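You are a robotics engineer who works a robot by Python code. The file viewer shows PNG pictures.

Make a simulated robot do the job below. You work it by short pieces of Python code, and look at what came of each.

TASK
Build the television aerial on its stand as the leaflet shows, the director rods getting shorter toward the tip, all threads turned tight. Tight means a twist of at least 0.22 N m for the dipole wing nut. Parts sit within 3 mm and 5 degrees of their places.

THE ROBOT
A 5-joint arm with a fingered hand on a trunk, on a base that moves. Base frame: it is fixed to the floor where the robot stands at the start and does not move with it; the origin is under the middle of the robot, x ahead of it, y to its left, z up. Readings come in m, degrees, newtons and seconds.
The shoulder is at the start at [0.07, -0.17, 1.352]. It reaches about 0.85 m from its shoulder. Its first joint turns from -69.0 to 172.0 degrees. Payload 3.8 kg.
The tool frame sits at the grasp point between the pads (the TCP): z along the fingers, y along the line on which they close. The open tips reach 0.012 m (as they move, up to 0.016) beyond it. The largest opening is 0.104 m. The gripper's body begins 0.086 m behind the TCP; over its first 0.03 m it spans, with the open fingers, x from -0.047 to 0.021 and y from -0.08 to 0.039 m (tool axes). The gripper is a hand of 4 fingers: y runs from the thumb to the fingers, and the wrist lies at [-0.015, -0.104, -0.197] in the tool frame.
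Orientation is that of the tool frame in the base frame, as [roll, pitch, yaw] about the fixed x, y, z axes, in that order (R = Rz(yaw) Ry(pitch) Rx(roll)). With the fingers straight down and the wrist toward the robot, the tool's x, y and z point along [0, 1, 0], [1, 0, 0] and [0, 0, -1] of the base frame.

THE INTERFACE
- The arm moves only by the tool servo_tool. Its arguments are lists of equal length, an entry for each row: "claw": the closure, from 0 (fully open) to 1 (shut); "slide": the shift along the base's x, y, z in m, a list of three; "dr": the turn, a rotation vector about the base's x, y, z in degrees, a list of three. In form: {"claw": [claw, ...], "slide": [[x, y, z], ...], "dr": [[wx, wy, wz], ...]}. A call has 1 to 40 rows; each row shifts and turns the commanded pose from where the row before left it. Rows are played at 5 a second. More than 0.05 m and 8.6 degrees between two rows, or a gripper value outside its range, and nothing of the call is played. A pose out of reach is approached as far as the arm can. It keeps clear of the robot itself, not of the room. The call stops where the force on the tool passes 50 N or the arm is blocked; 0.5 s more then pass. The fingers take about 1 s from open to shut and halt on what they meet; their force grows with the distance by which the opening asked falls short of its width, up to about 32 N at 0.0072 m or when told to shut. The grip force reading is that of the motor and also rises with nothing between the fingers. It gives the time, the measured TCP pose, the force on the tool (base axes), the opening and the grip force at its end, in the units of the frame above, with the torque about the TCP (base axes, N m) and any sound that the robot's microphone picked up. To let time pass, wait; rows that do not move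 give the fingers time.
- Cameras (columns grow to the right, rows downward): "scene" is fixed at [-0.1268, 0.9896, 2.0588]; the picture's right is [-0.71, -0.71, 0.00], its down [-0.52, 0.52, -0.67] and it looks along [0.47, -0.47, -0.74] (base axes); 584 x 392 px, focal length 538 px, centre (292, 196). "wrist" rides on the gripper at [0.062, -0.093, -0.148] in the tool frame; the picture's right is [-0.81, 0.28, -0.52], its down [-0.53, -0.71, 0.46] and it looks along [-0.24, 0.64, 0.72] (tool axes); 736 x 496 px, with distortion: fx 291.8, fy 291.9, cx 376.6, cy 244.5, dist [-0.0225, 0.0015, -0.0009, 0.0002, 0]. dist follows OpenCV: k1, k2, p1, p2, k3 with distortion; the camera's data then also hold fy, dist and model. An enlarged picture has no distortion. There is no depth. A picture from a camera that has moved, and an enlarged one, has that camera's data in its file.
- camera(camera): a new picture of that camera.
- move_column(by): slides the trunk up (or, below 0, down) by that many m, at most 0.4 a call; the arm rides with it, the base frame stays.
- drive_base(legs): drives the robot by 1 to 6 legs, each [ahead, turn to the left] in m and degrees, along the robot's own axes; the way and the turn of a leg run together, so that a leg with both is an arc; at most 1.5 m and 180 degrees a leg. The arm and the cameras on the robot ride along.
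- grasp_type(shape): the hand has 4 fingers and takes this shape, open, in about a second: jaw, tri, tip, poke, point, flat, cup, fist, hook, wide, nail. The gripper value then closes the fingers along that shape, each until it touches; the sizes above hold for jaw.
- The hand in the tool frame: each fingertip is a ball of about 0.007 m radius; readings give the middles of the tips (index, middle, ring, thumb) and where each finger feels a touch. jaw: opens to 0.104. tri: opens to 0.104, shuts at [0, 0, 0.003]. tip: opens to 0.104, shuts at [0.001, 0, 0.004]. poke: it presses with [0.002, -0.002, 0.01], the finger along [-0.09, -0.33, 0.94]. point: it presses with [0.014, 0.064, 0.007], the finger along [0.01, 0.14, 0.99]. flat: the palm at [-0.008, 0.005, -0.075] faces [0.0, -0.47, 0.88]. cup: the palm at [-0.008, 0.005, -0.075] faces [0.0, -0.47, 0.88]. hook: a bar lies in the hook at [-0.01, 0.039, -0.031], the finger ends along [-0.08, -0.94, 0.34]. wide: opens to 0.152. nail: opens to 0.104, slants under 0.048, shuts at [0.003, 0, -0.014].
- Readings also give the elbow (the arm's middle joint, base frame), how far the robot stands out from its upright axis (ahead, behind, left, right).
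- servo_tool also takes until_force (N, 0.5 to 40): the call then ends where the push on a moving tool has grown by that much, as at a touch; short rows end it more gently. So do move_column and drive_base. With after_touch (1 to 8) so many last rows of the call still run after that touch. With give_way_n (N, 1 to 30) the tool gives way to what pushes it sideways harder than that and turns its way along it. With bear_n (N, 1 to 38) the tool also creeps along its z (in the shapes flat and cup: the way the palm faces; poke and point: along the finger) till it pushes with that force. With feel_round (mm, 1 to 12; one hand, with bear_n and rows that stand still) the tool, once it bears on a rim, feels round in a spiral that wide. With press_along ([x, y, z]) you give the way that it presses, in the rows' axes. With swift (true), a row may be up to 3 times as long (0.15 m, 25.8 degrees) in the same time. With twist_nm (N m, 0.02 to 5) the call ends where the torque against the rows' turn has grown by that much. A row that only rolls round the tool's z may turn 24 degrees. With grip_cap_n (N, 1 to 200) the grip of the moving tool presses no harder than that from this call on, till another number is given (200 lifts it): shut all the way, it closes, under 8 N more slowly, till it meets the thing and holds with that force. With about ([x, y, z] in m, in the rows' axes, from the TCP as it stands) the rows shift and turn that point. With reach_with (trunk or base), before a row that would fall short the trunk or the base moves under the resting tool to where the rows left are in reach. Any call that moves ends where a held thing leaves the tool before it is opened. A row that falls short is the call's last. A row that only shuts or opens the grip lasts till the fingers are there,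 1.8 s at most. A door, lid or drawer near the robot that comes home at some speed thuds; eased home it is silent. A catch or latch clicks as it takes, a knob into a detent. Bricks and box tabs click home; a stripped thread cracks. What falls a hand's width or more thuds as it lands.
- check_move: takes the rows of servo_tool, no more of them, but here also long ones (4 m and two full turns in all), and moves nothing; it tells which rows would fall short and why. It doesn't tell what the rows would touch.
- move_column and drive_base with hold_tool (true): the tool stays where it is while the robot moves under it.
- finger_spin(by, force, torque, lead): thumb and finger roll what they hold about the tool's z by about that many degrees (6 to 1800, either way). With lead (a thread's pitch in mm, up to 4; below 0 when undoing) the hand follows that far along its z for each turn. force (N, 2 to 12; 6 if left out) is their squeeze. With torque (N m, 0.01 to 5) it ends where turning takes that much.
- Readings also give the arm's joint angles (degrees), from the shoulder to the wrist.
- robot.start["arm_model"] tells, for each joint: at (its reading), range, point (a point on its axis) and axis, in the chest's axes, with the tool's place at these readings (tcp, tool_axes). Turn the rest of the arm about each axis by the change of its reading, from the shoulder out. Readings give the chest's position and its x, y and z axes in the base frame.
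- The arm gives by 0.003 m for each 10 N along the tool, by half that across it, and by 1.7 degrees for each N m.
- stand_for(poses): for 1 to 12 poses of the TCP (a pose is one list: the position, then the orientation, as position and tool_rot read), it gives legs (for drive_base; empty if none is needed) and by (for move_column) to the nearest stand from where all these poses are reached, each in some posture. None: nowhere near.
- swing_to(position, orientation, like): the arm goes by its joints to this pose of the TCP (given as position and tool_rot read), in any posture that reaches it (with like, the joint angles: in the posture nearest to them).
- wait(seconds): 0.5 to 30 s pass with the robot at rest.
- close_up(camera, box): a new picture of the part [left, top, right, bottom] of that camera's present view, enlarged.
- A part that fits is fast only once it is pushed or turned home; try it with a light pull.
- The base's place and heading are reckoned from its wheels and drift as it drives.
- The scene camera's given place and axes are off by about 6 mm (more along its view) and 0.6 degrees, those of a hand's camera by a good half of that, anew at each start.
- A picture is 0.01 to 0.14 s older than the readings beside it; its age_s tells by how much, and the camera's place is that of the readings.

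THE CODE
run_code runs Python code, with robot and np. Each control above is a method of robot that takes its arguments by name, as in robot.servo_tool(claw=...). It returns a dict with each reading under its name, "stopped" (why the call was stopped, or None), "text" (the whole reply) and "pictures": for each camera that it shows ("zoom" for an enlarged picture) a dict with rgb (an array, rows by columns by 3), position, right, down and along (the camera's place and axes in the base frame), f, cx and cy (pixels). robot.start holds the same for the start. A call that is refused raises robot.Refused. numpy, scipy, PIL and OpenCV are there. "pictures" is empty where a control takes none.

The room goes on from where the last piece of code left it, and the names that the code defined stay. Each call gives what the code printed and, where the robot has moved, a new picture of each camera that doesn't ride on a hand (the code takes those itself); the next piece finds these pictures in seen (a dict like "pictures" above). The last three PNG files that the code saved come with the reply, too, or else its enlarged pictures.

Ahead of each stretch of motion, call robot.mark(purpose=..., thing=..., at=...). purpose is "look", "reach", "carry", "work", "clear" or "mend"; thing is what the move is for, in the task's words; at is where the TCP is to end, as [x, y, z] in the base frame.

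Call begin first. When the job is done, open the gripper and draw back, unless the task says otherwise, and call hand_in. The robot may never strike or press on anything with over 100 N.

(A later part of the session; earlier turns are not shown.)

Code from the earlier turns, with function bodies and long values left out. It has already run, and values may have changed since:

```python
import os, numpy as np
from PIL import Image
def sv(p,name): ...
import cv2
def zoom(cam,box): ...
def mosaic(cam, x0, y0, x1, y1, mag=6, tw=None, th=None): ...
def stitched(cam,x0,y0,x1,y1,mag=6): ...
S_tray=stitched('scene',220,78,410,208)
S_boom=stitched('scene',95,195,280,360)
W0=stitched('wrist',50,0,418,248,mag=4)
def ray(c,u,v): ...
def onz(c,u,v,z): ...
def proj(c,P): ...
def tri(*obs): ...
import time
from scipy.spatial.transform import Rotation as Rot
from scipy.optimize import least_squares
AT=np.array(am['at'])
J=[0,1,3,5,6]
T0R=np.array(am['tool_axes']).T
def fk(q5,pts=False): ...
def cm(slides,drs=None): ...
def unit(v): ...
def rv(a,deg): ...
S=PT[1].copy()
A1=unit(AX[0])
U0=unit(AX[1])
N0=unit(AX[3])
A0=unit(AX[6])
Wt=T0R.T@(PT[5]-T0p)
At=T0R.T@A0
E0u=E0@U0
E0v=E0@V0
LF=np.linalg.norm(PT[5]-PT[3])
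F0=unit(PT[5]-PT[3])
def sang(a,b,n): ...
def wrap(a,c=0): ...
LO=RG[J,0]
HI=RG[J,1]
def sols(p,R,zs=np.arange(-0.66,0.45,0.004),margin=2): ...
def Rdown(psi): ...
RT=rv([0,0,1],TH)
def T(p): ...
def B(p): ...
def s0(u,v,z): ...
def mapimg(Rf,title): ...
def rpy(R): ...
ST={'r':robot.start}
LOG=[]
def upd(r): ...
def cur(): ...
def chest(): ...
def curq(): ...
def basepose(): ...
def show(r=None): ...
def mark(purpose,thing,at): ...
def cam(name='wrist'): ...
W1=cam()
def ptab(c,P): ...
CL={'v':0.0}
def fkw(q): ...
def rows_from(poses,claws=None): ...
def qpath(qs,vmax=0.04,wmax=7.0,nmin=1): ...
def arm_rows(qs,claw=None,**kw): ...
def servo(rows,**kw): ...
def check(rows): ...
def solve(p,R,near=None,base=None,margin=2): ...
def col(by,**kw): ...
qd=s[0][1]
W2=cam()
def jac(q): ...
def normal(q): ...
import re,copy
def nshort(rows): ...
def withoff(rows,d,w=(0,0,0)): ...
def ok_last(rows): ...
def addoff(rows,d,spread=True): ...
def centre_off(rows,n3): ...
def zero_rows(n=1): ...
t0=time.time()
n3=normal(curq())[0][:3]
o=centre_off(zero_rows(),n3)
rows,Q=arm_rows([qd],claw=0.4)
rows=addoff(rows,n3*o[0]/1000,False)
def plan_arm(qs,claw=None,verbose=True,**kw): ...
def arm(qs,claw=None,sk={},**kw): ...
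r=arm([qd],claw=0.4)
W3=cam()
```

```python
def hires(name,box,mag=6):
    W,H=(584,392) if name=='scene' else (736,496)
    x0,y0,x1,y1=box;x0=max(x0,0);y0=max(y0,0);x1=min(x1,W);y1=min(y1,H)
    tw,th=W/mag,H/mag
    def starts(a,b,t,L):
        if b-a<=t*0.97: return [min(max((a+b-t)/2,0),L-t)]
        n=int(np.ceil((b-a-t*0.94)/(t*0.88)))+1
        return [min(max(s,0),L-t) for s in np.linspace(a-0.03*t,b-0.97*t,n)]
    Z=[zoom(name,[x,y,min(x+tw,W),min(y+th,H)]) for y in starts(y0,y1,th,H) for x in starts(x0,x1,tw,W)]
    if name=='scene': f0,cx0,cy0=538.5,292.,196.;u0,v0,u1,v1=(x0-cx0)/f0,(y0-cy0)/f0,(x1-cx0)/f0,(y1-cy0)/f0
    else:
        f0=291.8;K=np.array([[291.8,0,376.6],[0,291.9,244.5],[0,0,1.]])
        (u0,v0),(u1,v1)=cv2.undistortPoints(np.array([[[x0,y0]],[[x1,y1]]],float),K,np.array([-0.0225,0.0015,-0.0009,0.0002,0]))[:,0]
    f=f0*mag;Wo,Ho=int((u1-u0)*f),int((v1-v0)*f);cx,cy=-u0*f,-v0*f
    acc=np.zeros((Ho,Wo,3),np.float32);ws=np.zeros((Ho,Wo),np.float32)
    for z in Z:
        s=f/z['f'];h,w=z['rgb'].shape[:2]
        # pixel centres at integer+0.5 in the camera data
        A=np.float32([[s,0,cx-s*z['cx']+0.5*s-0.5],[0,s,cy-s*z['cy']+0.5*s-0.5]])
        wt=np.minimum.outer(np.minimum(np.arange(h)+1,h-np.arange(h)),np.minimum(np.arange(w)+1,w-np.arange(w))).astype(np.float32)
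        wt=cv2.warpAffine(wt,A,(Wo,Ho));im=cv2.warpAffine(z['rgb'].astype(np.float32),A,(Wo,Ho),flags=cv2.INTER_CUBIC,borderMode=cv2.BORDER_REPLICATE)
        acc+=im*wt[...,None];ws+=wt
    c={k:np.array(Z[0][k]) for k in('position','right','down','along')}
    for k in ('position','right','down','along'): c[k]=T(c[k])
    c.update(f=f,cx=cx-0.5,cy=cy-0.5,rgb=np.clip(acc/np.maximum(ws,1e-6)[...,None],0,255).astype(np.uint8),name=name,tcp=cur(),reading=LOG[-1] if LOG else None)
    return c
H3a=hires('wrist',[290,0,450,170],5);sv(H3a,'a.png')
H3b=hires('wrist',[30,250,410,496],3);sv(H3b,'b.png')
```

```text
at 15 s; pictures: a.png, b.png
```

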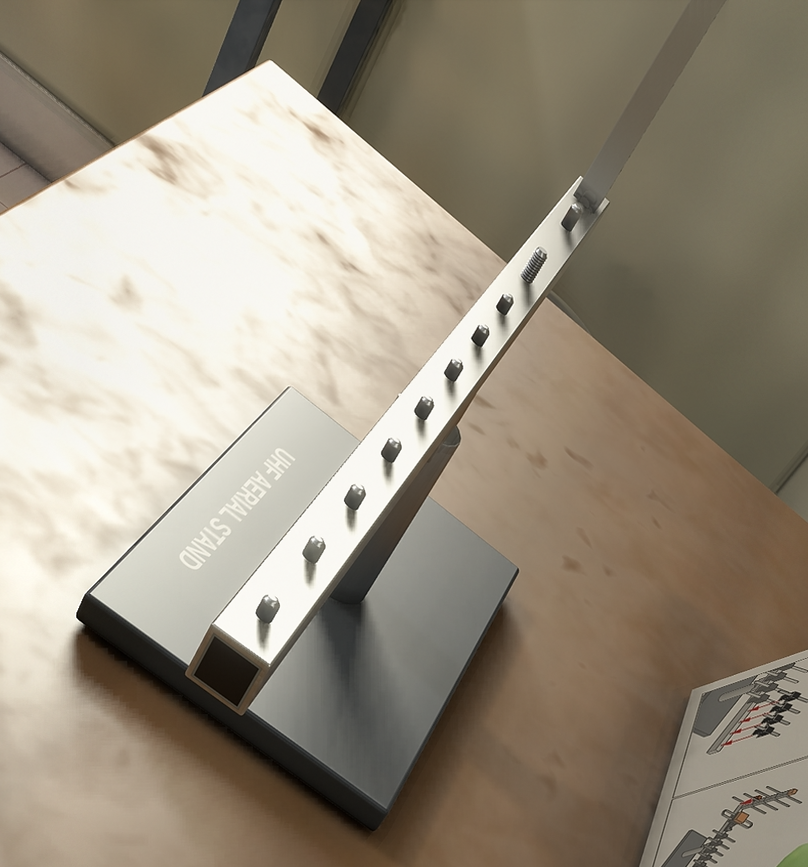

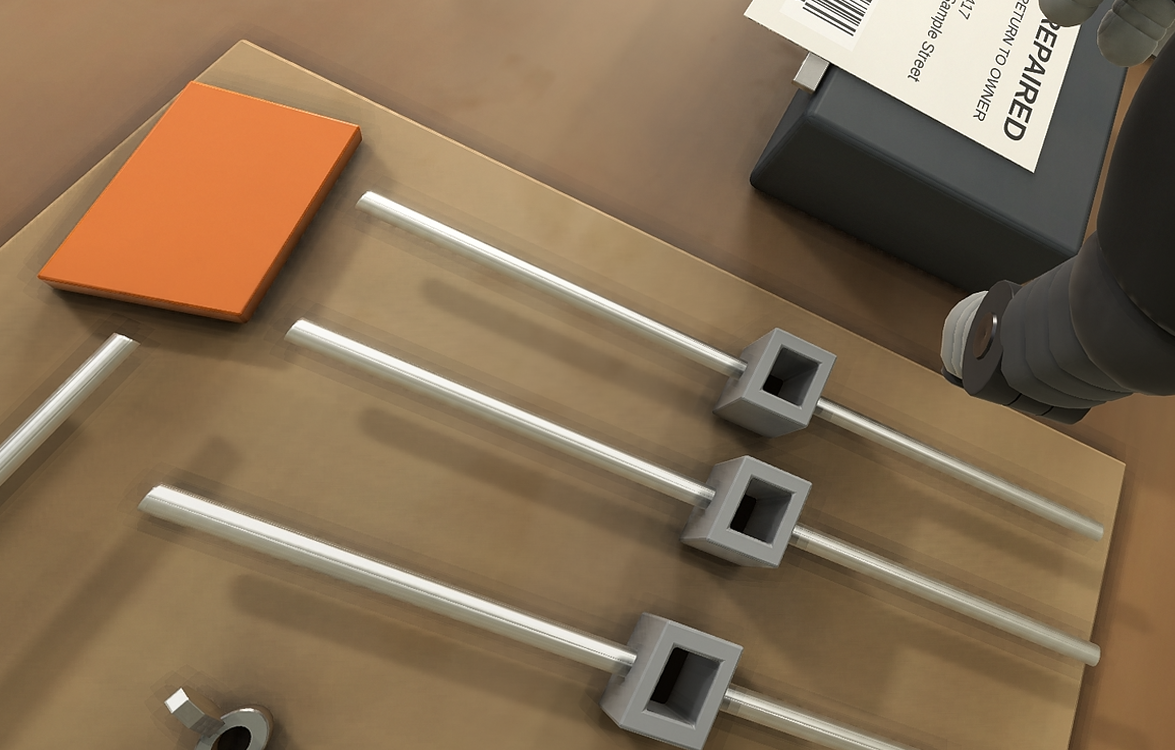

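```python
def q7(q):
    a=np.zeros(7);a[J]=q;return [float(x) for x in a]
def swing(q):
    p,R=fkw(q)
    return upd(robot.swing_to(position=[float(x) for x in B(p)],orientation=[float(x) for x in rpy(RT@R)],like=q7(q)))
r=swing(qd);show();print(qd,r['text'][-600:])
W4=cam(); sv(W4,'a.png')
```

```text
t16.3 tcp [ 0.7917 -0.2015  0.9649] psi 89.90 z-axis [-0.0017  0.     -1.    ] q [-53.   63.4  37.3  52.8  63.4] base [ 0.115 -0.271 90.4  ] chestz 1.4609 F [ 0.4 -0.3  0. ] gap 0.0608 grip 0.0 model err [-0.4  0.  -0.5] STOP: None
[-52.9985  63.4513  37.2346  52.8565  63.3474]  -0.1, -169.4]
contact_force: [0.4, -0.2, 0.0]
ft_torque: [-0.02, 0.01, 0.0]
finger_gap: 0.0608
gripper_force: 0.0
shape: tri
fingertips: [[0.0092, 0.0379, 0.0031], [-0.0091, 0.0374, 0.0044], [-0.0248, -0.0074, -0.0547], [-0.0003, -0.0392, 0.0029]]
joint angles: [-53.0, 63.4, 0.0, 37.3, 0.0, 52.8, 63.4]
elbow: [0.6345, -0.1921, 1.344]
trunk travel left (down, up): [-0.914, 0.026]
robot x, y, heading: [0.1633, -0.2454, 101.1]
stands out: [0.272, 0.272, 0.309, 0.745]
chest position: [0.1646, -0.247, 1.4609]
chest axes: [[-0.1838, 0.983, -0.0002], [-0.983, -0.1838, 0.0004], [0.0004, 0.0003, 1.0]]
at 16 s; pictures: scene, a.png
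```

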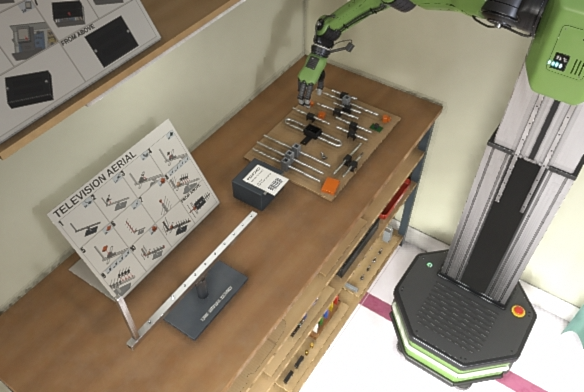

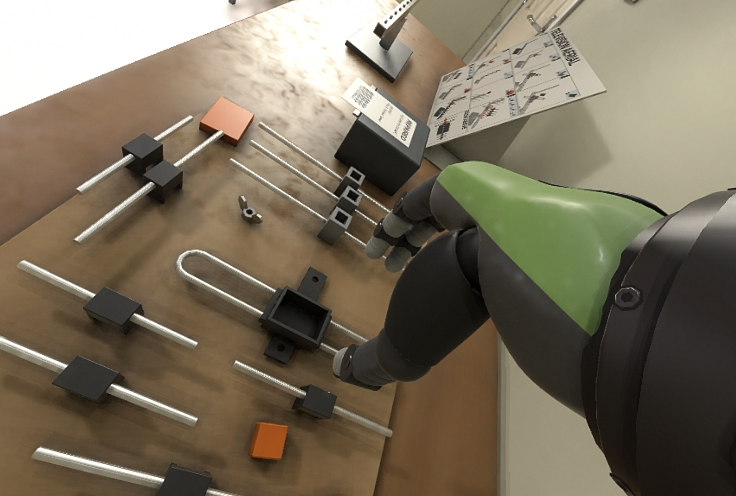

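```python
H4a=hires('wrist',[165,180,400,400],5);sv(H4a,'a.png')
H4b=hires('wrist',[60,85,400,260],4);sv(H4b,'b.png')
H4c=hires('wrist',[0,250,400,496],3)
H4d=hires('wrist',[335,0,430,90],6);sv(H4d,'c.png')
```

```text
at 16 s; pictures: a.png, b.png, c.png
```

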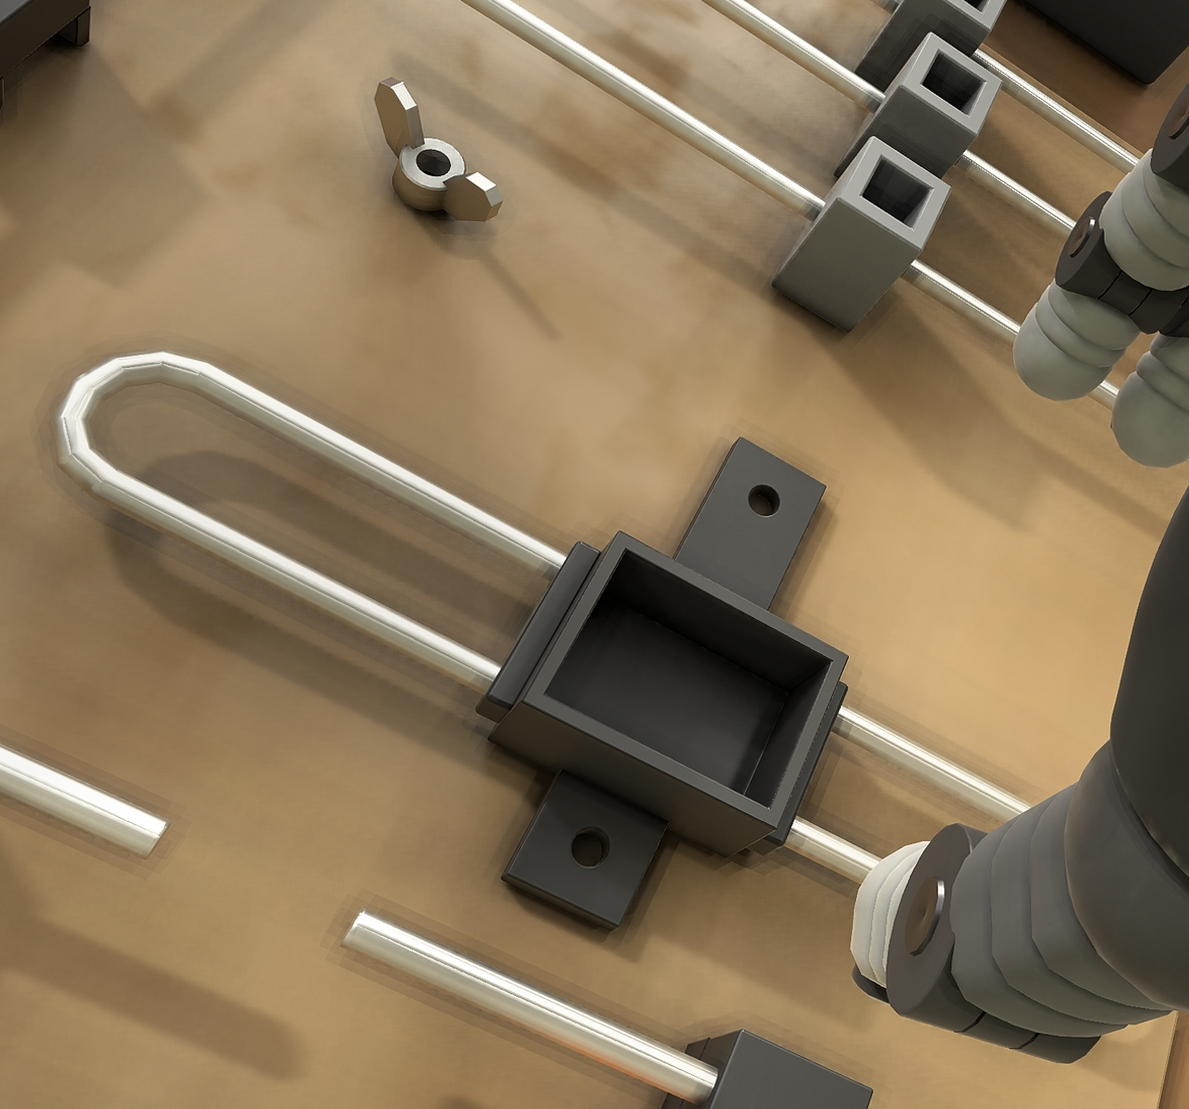

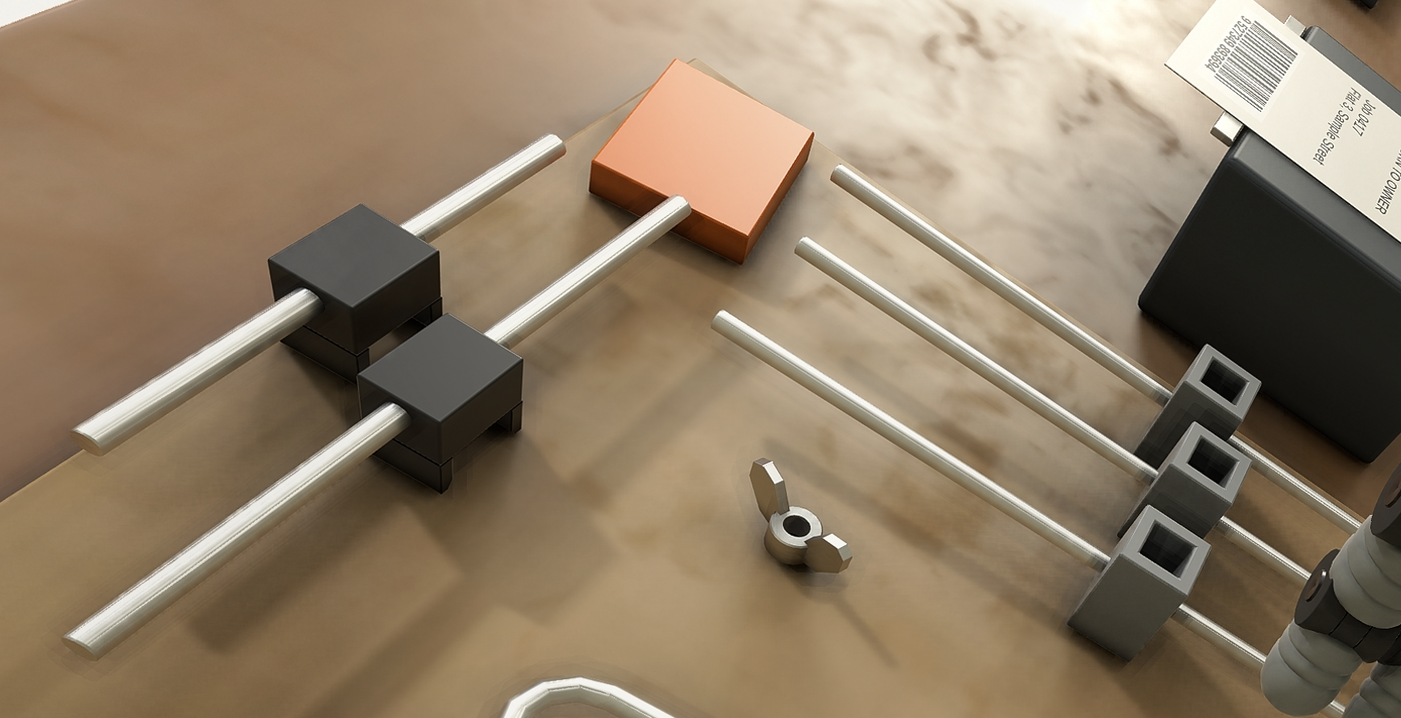

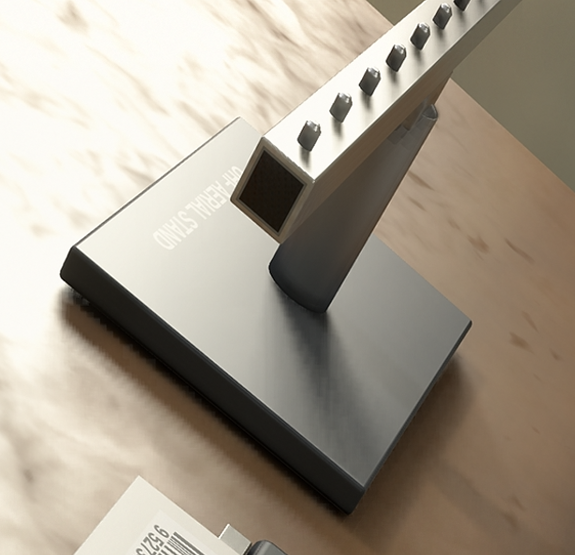

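```python
def rodr(a,v,deg):
    t=np.radians(deg)[...,None];return v*np.cos(t)+np.cross(a,v)*np.sin(t)+a*np.sum(a*v,-1,keepdims=True)*(1-np.cos(t))
def family(Rrel,step=2,margin=6):
    a=Rrel@At
    q1,q4=np.meshgrid(np.arange(LO[0]+margin,HI[0]-margin+.1,step/2),np.arange(LO[2]+margin,HI[2]-margin+.1,step),indexing='ij');q1=q1.ravel();q4=q4.ravel()
    out=[]
    b=lambda v:np.broadcast_to(v,(len(q1),3))
    for sn in (1,-1):
        d1=q1-AT[0];u=rodr(b(A1),b(U0),d1);n=sn*unit(np.cross(u,a))
        d2=sang(rodr(b(A1),b(N0),d1),n,u);d4=q4-AT[3]
        up=lambda v:rodr(n,rodr(u,rodr(b(A1),b(v),d1),d2),d4)
        E=E0u*u+E0v*np.cross(n,u);W=E+LF*up(F0)
        d6=sang(up(A0),b(a),n);d7=sang(rodr(n,up(T0R[:,0]),d6),b(Rrel[:,0]),b(a))
        q=wrap(np.stack([q1,AT[1]+d2,q4,AT[5]+d6,AT[6]+d7],1),(LO+HI)/2)
        ok=np.all((q>=LO+margin)&(q<=HI-margin),1)
        out.append(np.hstack([q,W+S-Rrel@Wt,E+S,W+S])[ok])
    return np.vstack(out)
def stands(p,R,thetas=range(-180,180,15),xb=(-0.1,0.14),yb=(-0.29,1.5),hz=(1.0,1.45),margin=6):
    res=[]
    for th in thetas:
        C=rv([0,0,1],th);F=family(C.T@R,margin=margin)
        if not len(F): continue
        c=np.asarray(p)-F[:,5:8]@C.T;E=c+F[:,8:11]@C.T
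        ok=(c[:,0]>xb[0])&(c[:,0]<xb[1])&(c[:,1]>yb[0])&(c[:,1]<yb[1])&(c[:,2]>hz[0])&(c[:,2]<hz[1])&(E[:,2]>1.0)&(E[:,1]>-0.52)&(F[:,6]<-0.1)
        res.append(np.hstack([np.full((ok.sum(),1),th),c[ok],F[ok,:5],E[ok]]))
    return np.vstack(res) if res else np.zeros((0,12))
def summ(A,k=3):
    for th in np.unique(A[:,0]):
        a=A[A[:,0]==th];m=np.min(np.minimum(a[:,4:9]-LO,HI-a[:,4:9]),1)
        print('th',th,'n',len(a),'Xb %.2f..%.2f Yb %.2f..%.2f'%(a[:,1].min(),a[:,1].max(),a[:,2].min(),a[:,2].max()),'best',a[m.argmax(),1:4].round(2),a[m.argmax(),4:9].round(0),'E',a[m.argmax(),9:].round(2))
for nm,p,psis in (('dip pick',[0.793,-0.2,0.845],(-90,0,180)),('dip place',[0.683,0.635,0.95],(90,180,0))):
    for psi in psis:
        print(nm,psi);summ(stands(p,Rdown(psi)))
```

```text
dip pick -90
th 30.0 n 627 Xb 0.08..0.14 Yb 0.07..0.39 best [0.14 0.17 1.36] [ 25.  41.  40. -78.  98.] E [ 0.51 -0.07  1.14]
th 45.0 n 772 Xb 0.02..0.14 Yb -0.11..0.39 best [ 0.14 -0.02  1.43] [ 20.  35.  38. -80. 116.] E [ 0.53 -0.15  1.18]
th 60.0 n 472 Xb -0.02..0.14 Yb -0.29..0.23 best [ 0.14 -0.22  1.43] [ 27.  32.  30. -86. 128.] E [ 0.56 -0.2   1.19]
th 75.0 n 57 Xb -0.03..0.04 Yb -0.29..0.02 best [ 0.02 -0.29  1.2 ] [ 48.  57.  18. -97. 112.] E [ 0.51 -0.18  1.1 ]
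dip pick 0
th 0.0 n 943 Xb -0.01..0.14 Yb -0.05..-0.05 best [ 0.08 -0.05  1.34] [ 49.  -0.  26. -38.   0.] E [ 0.42 -0.21  1.14]
th 15.0 n 1170 Xb -0.05..0.14 Yb -0.13..0.36 best [-0.03 -0.12  1.1 ] [ 68.  11.  36. -68.   7.] E [ 0.41 -0.24  1.  ]
th 30.0 n 1334 Xb -0.08..0.14 Yb -0.23..0.37 best [-0.03 -0.22  1.15] [ 57.  19.  46. -69.  17.] E [ 0.42 -0.29  1.  ]
th 45.0 n 894 Xb -0.10..0.14 Yb -0.29..0.35 best [ 0.14 -0.21  1.45] [  6.  27.  64. -44.  48.] E [ 0.46 -0.35  1.15]
th 60.0 n 570 Xb -0.03..0.14 Yb -0.05..0.31 best [0.13 0.3  1.04] [123. 109.  28. -84. -59.] E [0.54 0.02 1.  ]
th 75.0 n 1042 Xb -0.10..0.14 Yb -0.14..0.24 best [0.08 0.2  1.06] [123. 118.  32. -81. -53.] E [0.51 0.01 1.  ]
th 90.0 n 1330 Xb -0.10..0.14 Yb -0.21..0.14 best [-0.    0.05  1.05] [116. 120.  28. -74. -39.] E [ 0.46 -0.05  1.  ]
th 105.0 n 950 Xb -0.08..0.14 Yb -0.28..0.03 best [-0.04 -0.11  1.03] [107. 123.  24. -70. -24.] E [ 0.43 -0.11  1.  ]
th 120.0 n 402 Xb -0.04..0.13 Yb -0.29..-0.13 best [-0.04 -0.25  1.01] [ 99. 129.  20. -68. -12.] E [ 0.41 -0.16  1.  ]
th 135.0 n 16 Xb 0.08..0.11 Yb -0.29..-0.28 best [ 0.1  -0.28  1.37] [-58.  28.  10.  17. 155.] E [ 0.45 -0.17  1.19]
dip pick 180
dip place 90
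th 15.0 n 670 Xb 0.09..0.14 Yb 0.80..1.10 best [0.1  1.01 1.05] [-46. 127.  42.  95.  67.] E [0.44 0.65 1.17]
th 30.0 n 1176 Xb -0.00..0.14 Yb 0.62..1.08 best [0.   0.87 1.03] [-44. 125.  38.  92.  78.] E [0.42 0.6  1.15]
th 45.0 n 1235 Xb -0.06..0.14 Yb 0.46..1.00 best [-0.06  0.7   1.01] [-43. 125.  32.  89.  90.] E [0.41 0.54 1.13]
th 60.0 n 1022 Xb -0.10..0.14 Yb 0.31..0.92 best [-0.08  0.49  1.01] [-44. 125.  32.  80. 102.] E [0.42 0.47 1.13]
th 75.0 n 547 Xb -0.10..0.14 Yb 0.15..0.95 best [-0.04  0.28  1.  ] [-47. 127.  30.  71. 116.] E [0.45 0.4  1.12]
th 90.0 n 45 Xb -0.10..0.13 Yb 0.26..0.49 best [-0.09  0.39  1.2 ] [-53.  92.  16.  74.  92.] E [0.42 0.49 1.18]
th 105.0 n 429 Xb -0.07..0.14 Yb -0.04..0.73 best [0.01 0.47 1.45] [-48.  57.  20.  59.  68.] E [0.46 0.54 1.3 ]
th 120.0 n 657 Xb -0.03..0.14 Yb -0.04..0.57 best [-0.02  0.41  1.3 ] [ 135.  123.   24.  -93. -100.] E [0.42 0.56 1.19]
th 135.0 n 708 Xb 0.03..0.14 Yb -0.03..0.42 best [0.04 0.2  1.25] [133. 119.  28. -89. -83.] E [0.42 0.48 1.16]
th 150.0 n 303 Xb 0.12..0.14 Yb 0.05..0.25 best [0.14 0.05 1.21] [130. 119.  32. -86. -70.] E [0.43 0.42 1.13]
dip place 180
th 75.0 n 132 Xb 0.07..0.14 Yb 0.28..0.33 best [0.11 0.3  1.08] [-54. 136.  44. 102.  43.] E [0.58 0.47 1.19]
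th 90.0 n 22 Xb 0.12..0.14 Yb 0.20..0.22 best [0.14 0.2  1.09] [-57. 126.  32. 106.  47.] E [0.58 0.46 1.17]
dip place 0
th 0.0 n 1416 Xb -0.10..0.14 Yb 0.79..0.79 best [-0.03  0.79  1.45] [ 49.  -0.  26. -38.   0.] E [0.31 0.62 1.25]
th 15.0 n 1227 Xb -0.10..0.14 Yb 0.70..1.29 best [0.14 0.74 1.45] [  2.  11. 100. -66.  18.] E [0.31 0.54 1.12]
th 30.0 n 1313 Xb -0.10..0.14 Yb 0.59..1.28 best [0.11 0.67 1.45] [  0.  21. 100. -69.  36.] E [0.34 0.47 1.13]
th 45.0 n 1673 Xb -0.10..0.14 Yb 0.48..1.25 best [0.01 0.55 1.45] [ 14.  26.  78. -65.  45.] E [0.35 0.45 1.16]
th 60.0 n 1964 Xb -0.10..0.14 Yb 0.36..1.19 best [-0.04  0.42  1.44] [ 24.  31.  58. -61.  52.] E [0.37 0.44 1.19]
th 75.0 n 2353 Xb -0.10..0.14 Yb 0.24..1.10 best [-0.01  0.3   1.45] [ 23.  36.  54. -64.  64.] E [0.4  0.4  1.21]
th 90.0 n 2417 Xb -0.10..0.14 Yb 0.12..0.98 best [0.06 0.18 1.45] [ 23.  39.  50. -68.  76.] E [0.45 0.38 1.22]
th 105.0 n 1585 Xb -0.10..0.14 Yb 0.01..0.87 best [0.14 0.04 1.39] [ 33.  45.  40. -74.  79.] E [0.48 0.36 1.2 ]
th 120.0 n 497 Xb -0.10..0.14 Yb -0.05..0.72 best [ 0.14 -0.05  1.18] [ 53.  65.  30. -85.  65.] E [0.45 0.37 1.12]
th 135.0 n 212 Xb -0.10..0.14 Yb -0.05..0.52 best [ 0.14 -0.04  1.05] [ 61.  88.  26. -91.  54.] E [0.43 0.39 1.07]
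th 150.0 n 12 Xb -0.05..0.14 Yb -0.02..0.32 best [0.13 0.   1.  ] [ 63. 109.  12. -83.  46.] E [0.39 0.42 1.08]
at 16 s; pictures: none, as the robot has not moved
```

```python
def toT(c):
    d=dict(c)
    for k in ('position','right','down','along'): d[k]=T(c[k])
    return d
def camR(c): return np.stack([c['right'],c['down'],c['along']],1)
def ortho(R): U,_,Vt=np.linalg.svd(R);return U@Vt
def overlay(c,pts=(),lines=(),circles=(),name='a.png',scale=1,crop=None,gamma=1.0):
    im=c['rgb'].copy()
    if gamma!=1: im=(255*(im/255.)**gamma).astype(np.uint8)
    if scale!=1: im=cv2.resize(im,None,fx=scale,fy=scale,interpolation=cv2.INTER_CUBIC)
    P=lambda X:tuple(int(round(v*16)) for v in (proj(c,X)+0.5)*scale-0.5)
    for X in pts: cv2.circle(im,P(X),40,(255,0,0),1,cv2.LINE_AA,4)
    for a,b in lines: cv2.line(im,P(a),P(b),(0,255,0),1,cv2.LINE_AA,4)
    for X,r in circles:
        d=unit(X-c['position']);e1=unit(np.cross(d,[0.3,0.2,1]));e2=np.cross(d,e1)
        L=[X+r*(np.cos(t)*e1+np.sin(t)*e2) for t in np.linspace(0,2*np.pi,33)]
        for a,b in zip(L[:-1],L[1:]): cv2.line(im,P(a),P(b),(0,255,255),1,cv2.LINE_AA,4)
    if crop is not None: x0,y0,x1,y1=[max(int(v*scale),0) for v in crop];im=im[y0:y1,x0:x1]
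    if name: Image.fromarray(im).save(name)
    return im
Hf=hires('wrist',[320,190,440,400],6)
p,R=cur();tips=[p+R@np.array(t) for t in ST['r']['fingertips']]
overlay(Hf,pts=tips,circles=[(t,0.007) for t in tips],name='a.png')
print(R.T@(Hf['position']-p),R.T@camR(Hf))
print(H3a['tcp'][1].T@(H3a['position']-H3a['tcp'][0]))
```

```text
[ 0.0593 -0.0916 -0.1471] [[-0.8104 -0.5323 -0.2446]
 [ 0.2735 -0.7131  0.6454]
 [-0.5181  0.4562  0.7236]]
[ 0.0619 -0.0923 -0.147 ]
at 16 s; pictures: a.png
```

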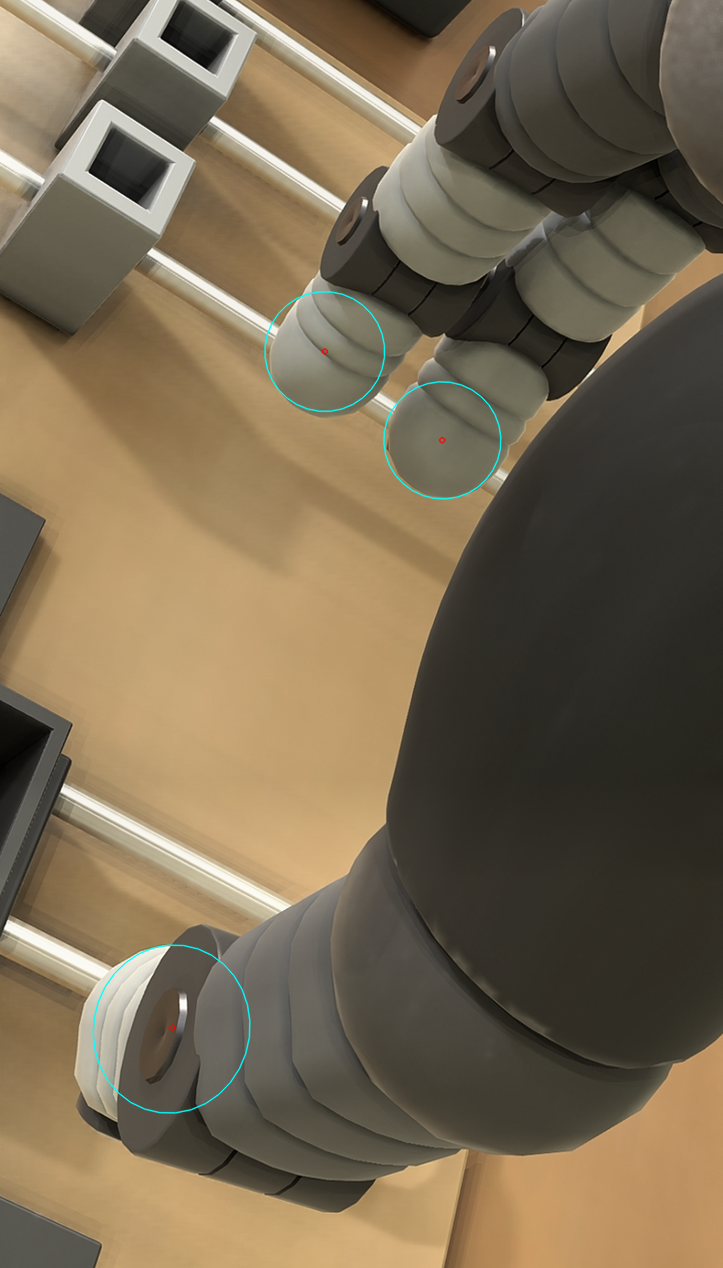

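```python
r=robot.camera(camera='wrist');print(r['text']);print({k:v for k,v in r.items() if k not in('pictures','text')})
print(r['pictures']['wrist']['position'],ST['r']['position'])
for c,rd in ((robot.start['pictures']['wrist'],robot.start),(W1,LOG[0]),(W2,LOG[3]),(W3,LOG[4]),(W4,LOG[5])):
    R=Rot.from_euler('xyz',rd['tool_rot'],degrees=True).as_matrix()
    print(R.T@(c['position']-np.array(rd['position'])),np.degrees(Rot.from_matrix(ortho(R.T@camR(c))).as_rotvec()))
```

```text
taken
{'stopped': None, 'taken': ''}
[ 0.7741 -0.1519  1.1121] [0.8153, -0.051, 0.9649]
[ 0.0624 -0.0908 -0.1475] [-33.3045  48.2045 142.4285]
[ 0.0607 -0.0915 -0.15  ] [-33.4241  48.2458 142.4548]
[ 0.0601 -0.0926 -0.149 ] [-33.4814  48.243  142.3794]
[ 0.0619 -0.0923 -0.147 ] [-33.3682  48.0464 142.5699]
[ 0.0593 -0.0916 -0.1471] [-33.4746  48.3453 142.5023]
at 16 s; pictures: none, as the robot has not moved
```

```python
St=toT(S_tray);Sb=toT(S_boom);W0t=toT(W0)
CAMS={'St':(St,'S'),'Sb':(Sb,'S'),'W0':(W0t,'W0'),'3a':(H3a,'3'),'3b':(H3b,'3'),'4a':(H4a,'4'),'4b':(H4b,'4'),'4d':(H4d,'4')}
OB={'lidA':{'3b':(192,83),'4b':(676,60),'St':(685,688),'W0':(114,347)},'lidB':{'3b':(359,127),'4b':(813,134),'St':(609,672),'W0':(178,272)},
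'lidC':{'3b':(243,314),'4b':(747,237),'St':(646,597),'W0':(393,358)},'lidD':{'3b':(39,277),'4b':(592,162),'St':(721,616),'W0':(347,430)},
'lidCb':{'4b':(741,265),'3b':(245,322)},'lidDb':{'4b':(588,191),'W0':(349,457)},
'r3a':{'3b':(645,613),'4a':(874,136),'St':(468,427),'W0':(665,180)},'r3b':{'3b':(741,647),'4a':(950,186),'St':(431,410),'W0':(689,164)},'r3d':{'3b':(620,724),'4a':(838,196),'St':(487,403),'W0':(716,212)},'r3c':{'4a':(918,249),'St':(451,390),'W0':(740,197)},
'r3db':{'4a':(773,285),'W0':(704,300),'3b':(600,706)},'r3cb':{'4a':(846,333)},
'r1a':{'3b':(777,328),'4b':(1207,344),'W0':(449,63)},'r1b':{'3b':(837,357),'4b':(1261,383),'W0':(479,46)},
'nut':{'4a':(433,162),'St':(623,470),'W0':(695,402),'3b':(232,740)},
'hole1':{'4a':(764,499),'St':(507,383),'W0':(845,342)},'hole2':{'4a':(590,846),'W0':(1004,437)},
'box1':{'4a':(621,531),'St':(574,339),'W0':(908,371)},'box2':{'4a':(848,657),'St':(502,307),'W0':(943,321)},'box3':{'4a':(777,826),'St':(539,274),'W0':(1008,364)},'box4':{'4a':(526,694),'St':(610,308),'W0':(979,418)},
'be1':{'3a':(213,627),'4d':(262,138),'Sb':(975,114)},'be2':{'3a':(271,668),'4d':(315,182),'Sb':(946,98)},'be3':{'3a':(244,715),'4d':(281,243)},'be4':{'3a':(187,674),'4d':(231,199)},
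'br1':{'3a':(581,177),'Sb':(221,910)},'br2':{'3a':(609,201),'Sb':(188,890)},
'sb1':{'3a':(87,596),'4d':(75,246),'Sb':(919,496)},'sb2':{'3a':(388,813),'4d':(365,488)},'sb3':{'3a':(519,570),'4d':(472,322)},'sb4':{'3a':(289,386),'4d':(238,118),'Sb':(597,866)},
'stud':{'3a':(540,252),'Sb':(464,605)},'lpin':{'3a':(577,207),'Sb':(326,755)},
'p1':{'3a':(507,298),'Sb':(538,538)},'p8':{'3a':(271,600),'Sb':(937,120),'4d':(314,124)},
'bd1':{'3b':(243,40),'4b':(693,58),'St':(670,733),'W0':(35,352)},'bd2':{'3b':(1126,464),'St':(141,470),'W0':(592,19)},'bd3':{'St':(598,43),'W0':(1381,536)},
'DaT1':{'4b':(447,313),'W0':(654,470)},'DaT2':{'4b':(522,361),'W0':(0,0)},
'Da1':{'4b':(684,204),'St':(682,576),'W0':(412,371)},'Da2':{'4b':(80,645),'St':(846,394),'W0':(904,631)},
'Db1':{'4b':(559,143),'St':(739,591),'W0':(378,429)},'Db2':{'4b':(87,441),'St':(861,449),'W0':(790,633)}}
for k in ('DaT1','DaT2','r3cb'): OB.pop(k)
names=list(OB);G=['S','W0','3','4']
def corr(c,x,he=None):
    d=dict(c);R=ortho(camR(c));p=np.array(c['position'])
    if he is not None: p=p+R@he[:3];R=R@Rot.from_rotvec(he[3:]).as_matrix()
    R=Rot.from_rotvec(x[3:]).as_matrix()@R
    d.update(position=p+x[:3],right=R[:,0],down=R[:,1],along=R[:,2]);return d
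X0=np.array([tri(*[(CAMS[c][0],*uv) for c,uv in OB[n].items()])[0] for n in names])
dg=np.pi/180
SIG={'S':[.01]*3+[dg]*3,'W0':[.01,.01,.001,.1*dg,.1*dg,dg],'3':[.001]*3+[.1*dg]*3,'4':[.001]*3+[.1*dg]*3}
def unpack(x): return x[:6],dict(zip(G,x[6:30].reshape(4,6))),dict(zip(names,x[30:].reshape(-1,3)))
def res(x,det=False):
    he,g,P=unpack(x);C={k:corr(c,g[gn],None if gn=='S' else he) for k,(c,gn) in CAMS.items()}
    r=[];D={}
    for n in names:
        for c,uv in OB[n].items(): e=(proj(C[c],P[n])-uv)/1.5;r+=list(e);D[n,c]=e*1.5
    r+=list(he/np.array([.002]*3+[.4*dg]*3))
    for gn in G: r+=list(g[gn]/np.array(SIG[gn]))
    for grp in (('lidA','lidB','lidC','lidD'),('bd1','bd2','bd3'),('be1','be2','br1','br2'),('sb1','sb2','sb3','sb4'),('r3a','r3b','r3c','r3d','r1a','r1b'),('Da1','Da2','Db1','Db2')):
        z=np.array([P[n][2] for n in grp]);r+=list((z-z.mean())/0.0002)
    return (D,C) if det else np.array(r)
sol=least_squares(res,np.r_[np.zeros(30),X0.ravel()],loss='soft_l1',x_scale=0.001)
he,g,P=unpack(sol.x);D,CC=res(sol.x,True)
print('he',he[:3]*1000,he[3:]/dg)
for k in G: print(k,g[k][:3]*1000,g[k][3:]/dg)
print([(k,v.round(0)) for k,v in D.items() if np.abs(v).max()>3])
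for n in names: print(n,(P[n]*1000).round(1))
```

```text
he [ 0.1563 -0.0242 -0.1548] [0.2397 0.017  0.0439]
S [-11.201   -6.3087  -6.1097] [0.0006 0.2193 0.4229]
W0 [ 0.0707  6.7265 -0.9109] [-0.0553  0.0267  0.7764]
3 [0.7498 0.4847 0.613 ] [ 0.0468  0.0268 -0.025 ]
4 [-0.6185 -0.4881  0.2073] [-0.014   0.0324  0.023 ]
[(('lidB', 'St'), array([ 0., -5.])), (('r3a', '3b'), array([23.,  5.])), (('r3a', 'St'), array([-3., -0.])), (('r3d', 'W0'), array([3., 3.])), (('r3c', 'St'), array([ 4., -1.])), (('r3db', 'W0'), array([ 3., -0.])), (('box3', 'St'), array([-3., -0.]))]
lidA [567.7   9.6 844. ]
lidB [607.6  18.3 843.9]
lidC [619.2 -35.4 843.9]
lidD [579.1 -44.4 844.1]
lidCb [619.  -35.8 833.1]
lidDb [578.8 -44.3 833.5]
r3a [752. -62. 872.]
r3b [773.2 -62.3 872. ]
r3d [752.5 -83.4 872.1]
r3c [773.2 -83.4 871.9]
r3db [752.9 -84.  833.4]
r1a [743.4  11.4 872. ]
r1b [764.5  11.6 871.9]
nut [ 679.6 -109.2  841.2]
hole1 [ 773.6 -136.2  837.1]
hole2 [ 774.4 -214.4  837.8]
box1 [ 749.8 -168.7  857.7]
box2 [ 799.  -168.4  857.5]
box3 [ 799.4 -202.9  857. ]
box4 [ 749.8 -202.6  856.4]
be1 [655.3 271.6 940.5]
be2 [672.5 272.2 940.6]
be3 [672.4 273.1 923.2]
be4 [655.  272.7 923.4]
br1 [651.  737.6 940.6]
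br2 [667.  739.  940.6]
sb1 [598.5 396.4 836.6]
sb2 [726.5 398.1 836.6]
sb3 [724.5 613.7 836.6]
sb4 [596.  612.7 836.5]
stud [660.4 594.7 952.1]
lpin [659.6 672.1 949.7]
p1 [660.8 552.8 946.1]
p8 [663.2 288.3 946.4]
bd1 [562.9  28.8 831.8]
bd2 [900.9  32.7 831.9]
bd3 [ 904.7 -433.4  831.9]
Da1 [606.8 -48.7 854.7]
Da2 [ 605.7 -218.   854.7]
Db1 [576.6 -55.3 854.7]
Db2 [ 577.5 -185.1  854.7]
at 16 s; pictures: none, as the robot has not moved
```

```python
HE=np.r_[np.zeros(3),he[3:]]
pd_=np.array([0.7745,-0.1857,0.852])
for th in (40,45,50,55,60,65):
    for yb in (-0.27,-0.2,-0.15,-0.1,-0.05,0,0.05):
        for xb in (0.115,0.135):
            for h,q,E in solve(pd_,Rdown(-90),base=(xb,yb,th),margin=6):
                if 1.1<h<1.47: print(th,xb,yb,round(h,3),q.round(0))
```

```text
40 0.115 0 1.367 [ 19.  36.  56. -95. 112.]
40 0.135 0 1.393 [ 15.  35.  57. -93. 114.]
40 0.115 0.05 1.412 [ 20.  37.  40. -80. 111.]
40 0.135 0.05 1.436 [ 17.  36.  41. -78. 113.]
45 0.135 -0.1 1.34 [  17.   34.   69. -109.  118.]
45 0.115 -0.05 1.394 [ 19.  35.  51. -92. 117.]
45 0.135 -0.05 1.417 [ 16.  33.  52. -91. 119.]
45 0.115 0 1.435 [ 21.  36.  35. -78. 115.]
45 0.135 0 1.457 [ 18.  34.  36. -77. 117.]
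45 0.115 0.05 1.449 [ 25.  38.  20. -66. 112.]
50 0.115 -0.15 1.342 [  21.   34.   61. -107.  120.]
50 0.135 -0.15 1.367 [  18.   32.   62. -105.  123.]
50 0.115 -0.1 1.415 [ 21.  34.  44. -90. 121.]
50 0.135 -0.1 1.436 [ 18.  32.  45. -88. 123.]
50 0.115 -0.05 1.451 [ 23.  35.  28. -76. 119.]
50 0.115 0 1.461 [ 27.  37.  14. -64. 116.]
55 0.115 -0.2 1.366 [  24.   33.   53. -103.  124.]
55 0.135 -0.2 1.39 [  21.   31.   54. -102.  127.]
55 0.115 -0.15 1.43 [ 24.  33.  36. -87. 124.]
55 0.135 -0.15 1.451 [ 21.  31.  37. -86. 126.]
55 0.115 -0.1 1.459 [ 26.  34.  21. -74. 122.]
60 0.115 -0.27 1.344 [  28.   33.   51. -107.  127.]
60 0.135 -0.27 1.372 [  25.   31.   51. -105.  129.]
60 0.115 -0.2 1.435 [ 28.  33.  27. -84. 127.]
60 0.135 -0.2 1.457 [ 25.  31.  28. -82. 129.]
60 0.115 -0.15 1.46 [ 30.  35.  13. -72. 125.]
65 0.115 -0.27 1.415 [ 32.  33.  25. -87. 129.]
65 0.135 -0.27 1.44 [ 30.  31.  25. -85. 132.]
at 16 s; pictures: none, as the robot has not moved
```

```python
sB=solve(pd_,Rdown(-90),base=(0.115,-0.272,62),margin=6);print(sB)
qB=sB[0][1]
HANDPTS=np.array([[0,0.045,0.011],[0,-0.045,0.011],[0.024,0.06,-0.06],[-0.047,0.06,-0.06],[0.02,-0.07,-0.06],[0.075,-0.093,-0.135]])
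def pathinfo(qs,extra=None,n=12,dz=0,base=None):
    qs=np.array(qs);d=np.r_[0,np.cumsum(np.linalg.norm(np.diff(qs,axis=0),axis=1))]
    c,C=chest()
    if base is not None: c=np.array([base[0],base[1],c[2]]);C=rv([0,0,1],base[2])
    for s in np.linspace(0,d[-1],n):
        q=np.array([np.interp(s,d,qs[:,k]) for k in range(5)]);p,R=fk(q);p=C@p+c+[0,0,dz];R=C@R
        H=p+HANDPTS@R.T;t='q%s tcp %s tilt %.0f psi %.0f handmin %.3f'%(q.round(0),p.round(3),np.degrees(np.arccos(-R[2,2])),np.degrees(np.arctan2(R[1,1],R[0,1])),H[:,2].min())
        if extra is not None: X=p+np.array(extra)@R.T;t+=' part z %.3f maxX %.3f'%(X[:,2].min(),X[:,0].max())
        print(t)
pathinfo([curq(),qB],n=7);print()
pathinfo([curq(),[-15,60,82,-30,97],qB],n=13)
```

```text
[(np.float64(1.380249001704363), array([ 28.9957,  32.6508,  40.2696, -98.6886, 128.3611]), array([ 0.2345, -0.3525, -0.2355]))]
q[-53.  63.  37.  53.  63.] tcp [ 0.791 -0.201  0.964] tilt 0 psi 90 handmin 0.953
q[-39.  58.  38.  28.  74.] tcp [ 0.835 -0.153  0.921] tilt 6 psi 63 handmin 0.907
q[-26.  53.  38.   2.  85.] tcp [ 0.856 -0.108  0.89 ] tilt 9 psi 35 handmin 0.872
q[-12.  48.  39. -23.  96.] tcp [ 0.847 -0.063  0.868] tilt 10 psi 7 handmin 0.849
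q[  2.  43.  39. -48. 107.] tcp [ 0.808 -0.011  0.861] tilt 9 psi -19 handmin 0.845
q[ 15.  38.  40. -73. 118.] tcp [0.742 0.049 0.879] tilt 6 psi -42 handmin 0.867
code32:10: RuntimeWarning: invalid value encountered in arccos
  H=p+HANDPTS@R.T;t='q%s tcp %s tilt %.0f psi %.0f handmin %.3f'%(q.round(0),p.round(3),np.degrees(np.arccos(-R[2,2])),np.degrees(np.arctan2(R[1,1],R[0,1])),H[:,2].min())
q[ 29.  33.  40. -99. 128.] tcp [0.658 0.111 0.932] tilt nan psi -62 handmin 0.921

q[-53.  63.  37.  53.  63.] tcp [ 0.791 -0.201  0.964] tilt 0 psi 90 handmin 0.953
q[-47.  63.  45.  39.  69.] tcp [ 0.788 -0.132  0.944] tilt 4 psi 82 handmin 0.930
q[-41.  62.  52.  26.  74.] tcp [ 0.782 -0.061  0.937] tilt 8 psi 73 handmin 0.920
q[-35.  62.  59.  13.  80.] tcp [0.772 0.009 0.944] tilt 12 psi 65 handmin 0.925
q[-28.  61.  66.  -1.  85.] tcp [0.76  0.076 0.965] tilt 17 psi 55 handmin 0.943
q[-22.  61.  73. -14.  91.] tcp [0.746 0.136 0.998] tilt 22 psi 46 handmin 0.974
q[-16.  60.  81. -28.  96.] tcp [0.731 0.186 1.041] tilt 27 psi 35 handmin 1.016
q[ -9.  56.  76. -40. 101.] tcp [0.767 0.181 1.036] tilt 28 psi 17 handmin 1.013
q[ -1.  51.  69. -51. 107.] tcp [0.793 0.159 1.011] tilt 26 psi -2 handmin 0.992
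q[  6.  47.  62. -63. 112.] tcp [0.792 0.137 0.982] tilt 22 psi -19 handmin 0.967
q[ 14.  42.  55. -75. 118.] tcp [0.767 0.12  0.955] tilt 16 psi -35 handmin 0.944
q[ 21.  37.  47. -87. 123.] tcp [0.72  0.112 0.936] tilt 9 psi -50 handmin 0.924
q[ 29.  33.  40. -99. 128.] tcp [0.658 0.111 0.932] tilt nan psi -62 handmin 0.921
at 16 s; pictures: none, as the robot has not moved
```

```python
def plan_arm(qs,claw=None,verbose=True,every=4,**kw):
    rows,Q=arm_rows(qs,claw=claw,**kw);n=len(Q)-1
    info=[]
    if n>3:
        n3=normal(curq())[0][:3];o=centre_off(zero_rows(),n3)
        if o: rows=addoff(rows,n3*o[0]/1000,False)
        info.append(o)
    ks=sorted(set(list(range(every,n-1,every))+[n]));k0=0
    for k in ks:
        n3=normal(Q[k])[0][:3];o=centre_off({a:b[:k] for a,b in rows.items()},n3);info.append(o)
        if o:
            for i in range(k0,k): rows['slide'][i]=[float(x) for x in np.array(rows['slide'][i])+B(n3*o[0]/1000)/(k-k0)]
        k0=k
    ns=nshort(rows)
    if verbose: print('rows',n,'centre',[None if o is None else (round(o[0],1),round(o[1],1)) for o in info],'short',ns)
    return rows,ns,Q
via=[-15,56,76,-30,97]
rows,ns,Q=plan_arm([via,qB],claw=0.42,vmax=0.035,wmax=7.5)
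print(np.array([fkw(q)[0] for q in Q[::2]]).round(3).T)
if ns==0:
    r=servo(rows);show();print([l for l in r['text'].split('\n') if 'reach' in l])
```

```text
rows 32 centre [(-0.2, 3.8), (0.2, 3.8), (-0.8, 3.9), (-0.9, 5.6), (0.0, 11.8), (0.0, 11.8), (1.1, 8.8), (0.0, 7.3), (-0.2, 6.0)] short 0
[[ 0.791  0.779  0.764  0.747  0.733  0.724  0.721  0.727  0.741  0.759  0.773  0.778  0.771  0.752  0.722  0.689  0.658]
 [-0.201 -0.162 -0.115 -0.061 -0.007  0.045  0.091  0.128  0.154  0.167  0.169  0.162  0.15   0.138  0.127  0.118  0.111]
 [ 0.964  0.951  0.941  0.935  0.937  0.946  0.961  0.979  0.997  1.012  1.014  1.006  0.989  0.969  0.951  0.939  0.932]]
t23.2 tcp [0.6588 0.1125 0.9344] psi -62.30 z-axis [-0.0054 -0.0009 -1.    ] q [ 29.5  32.7  39.8 -98.9 128.2] base [ 0.115 -0.272 90.4  ] chestz 1.4609 F [0.4 0.1 0.1] gap 0.0601 grip 0.1 model err [-0.7 -0.3 -0. ] STOP: None
[]
at 23 s; pictures: scene
```

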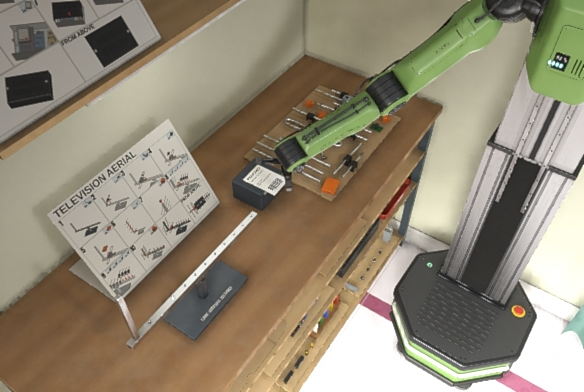

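```python
def drive(legs,**kw):
    r=upd(robot.drive_base(legs=[[float(a),float(b)] for a,b in legs],**kw))
    ex=[l for l in r['text'].split('\n') if l.startswith(('cut','stopped','bump','sound'))]
    if ex: print(ex)
    return r
drive([[0,-28.0]]);show()
W5=cam(); sv(W5,'a.png')
```

```text
t25.1 tcp [ 0.7786 -0.1994  0.9355] psi -91.30 z-axis [-0.0052  0.0019 -1.    ] q [ 29.4  32.7  40.  -99.  128.1] base [ 0.115 -0.274 60.8  ] chestz 1.4609 F [-0.   0.3  0. ] gap 0.0601 grip 0.1 model err [-1.7 -0.4 -1. ] STOP: None
at 25 s; pictures: scene, a.png
```

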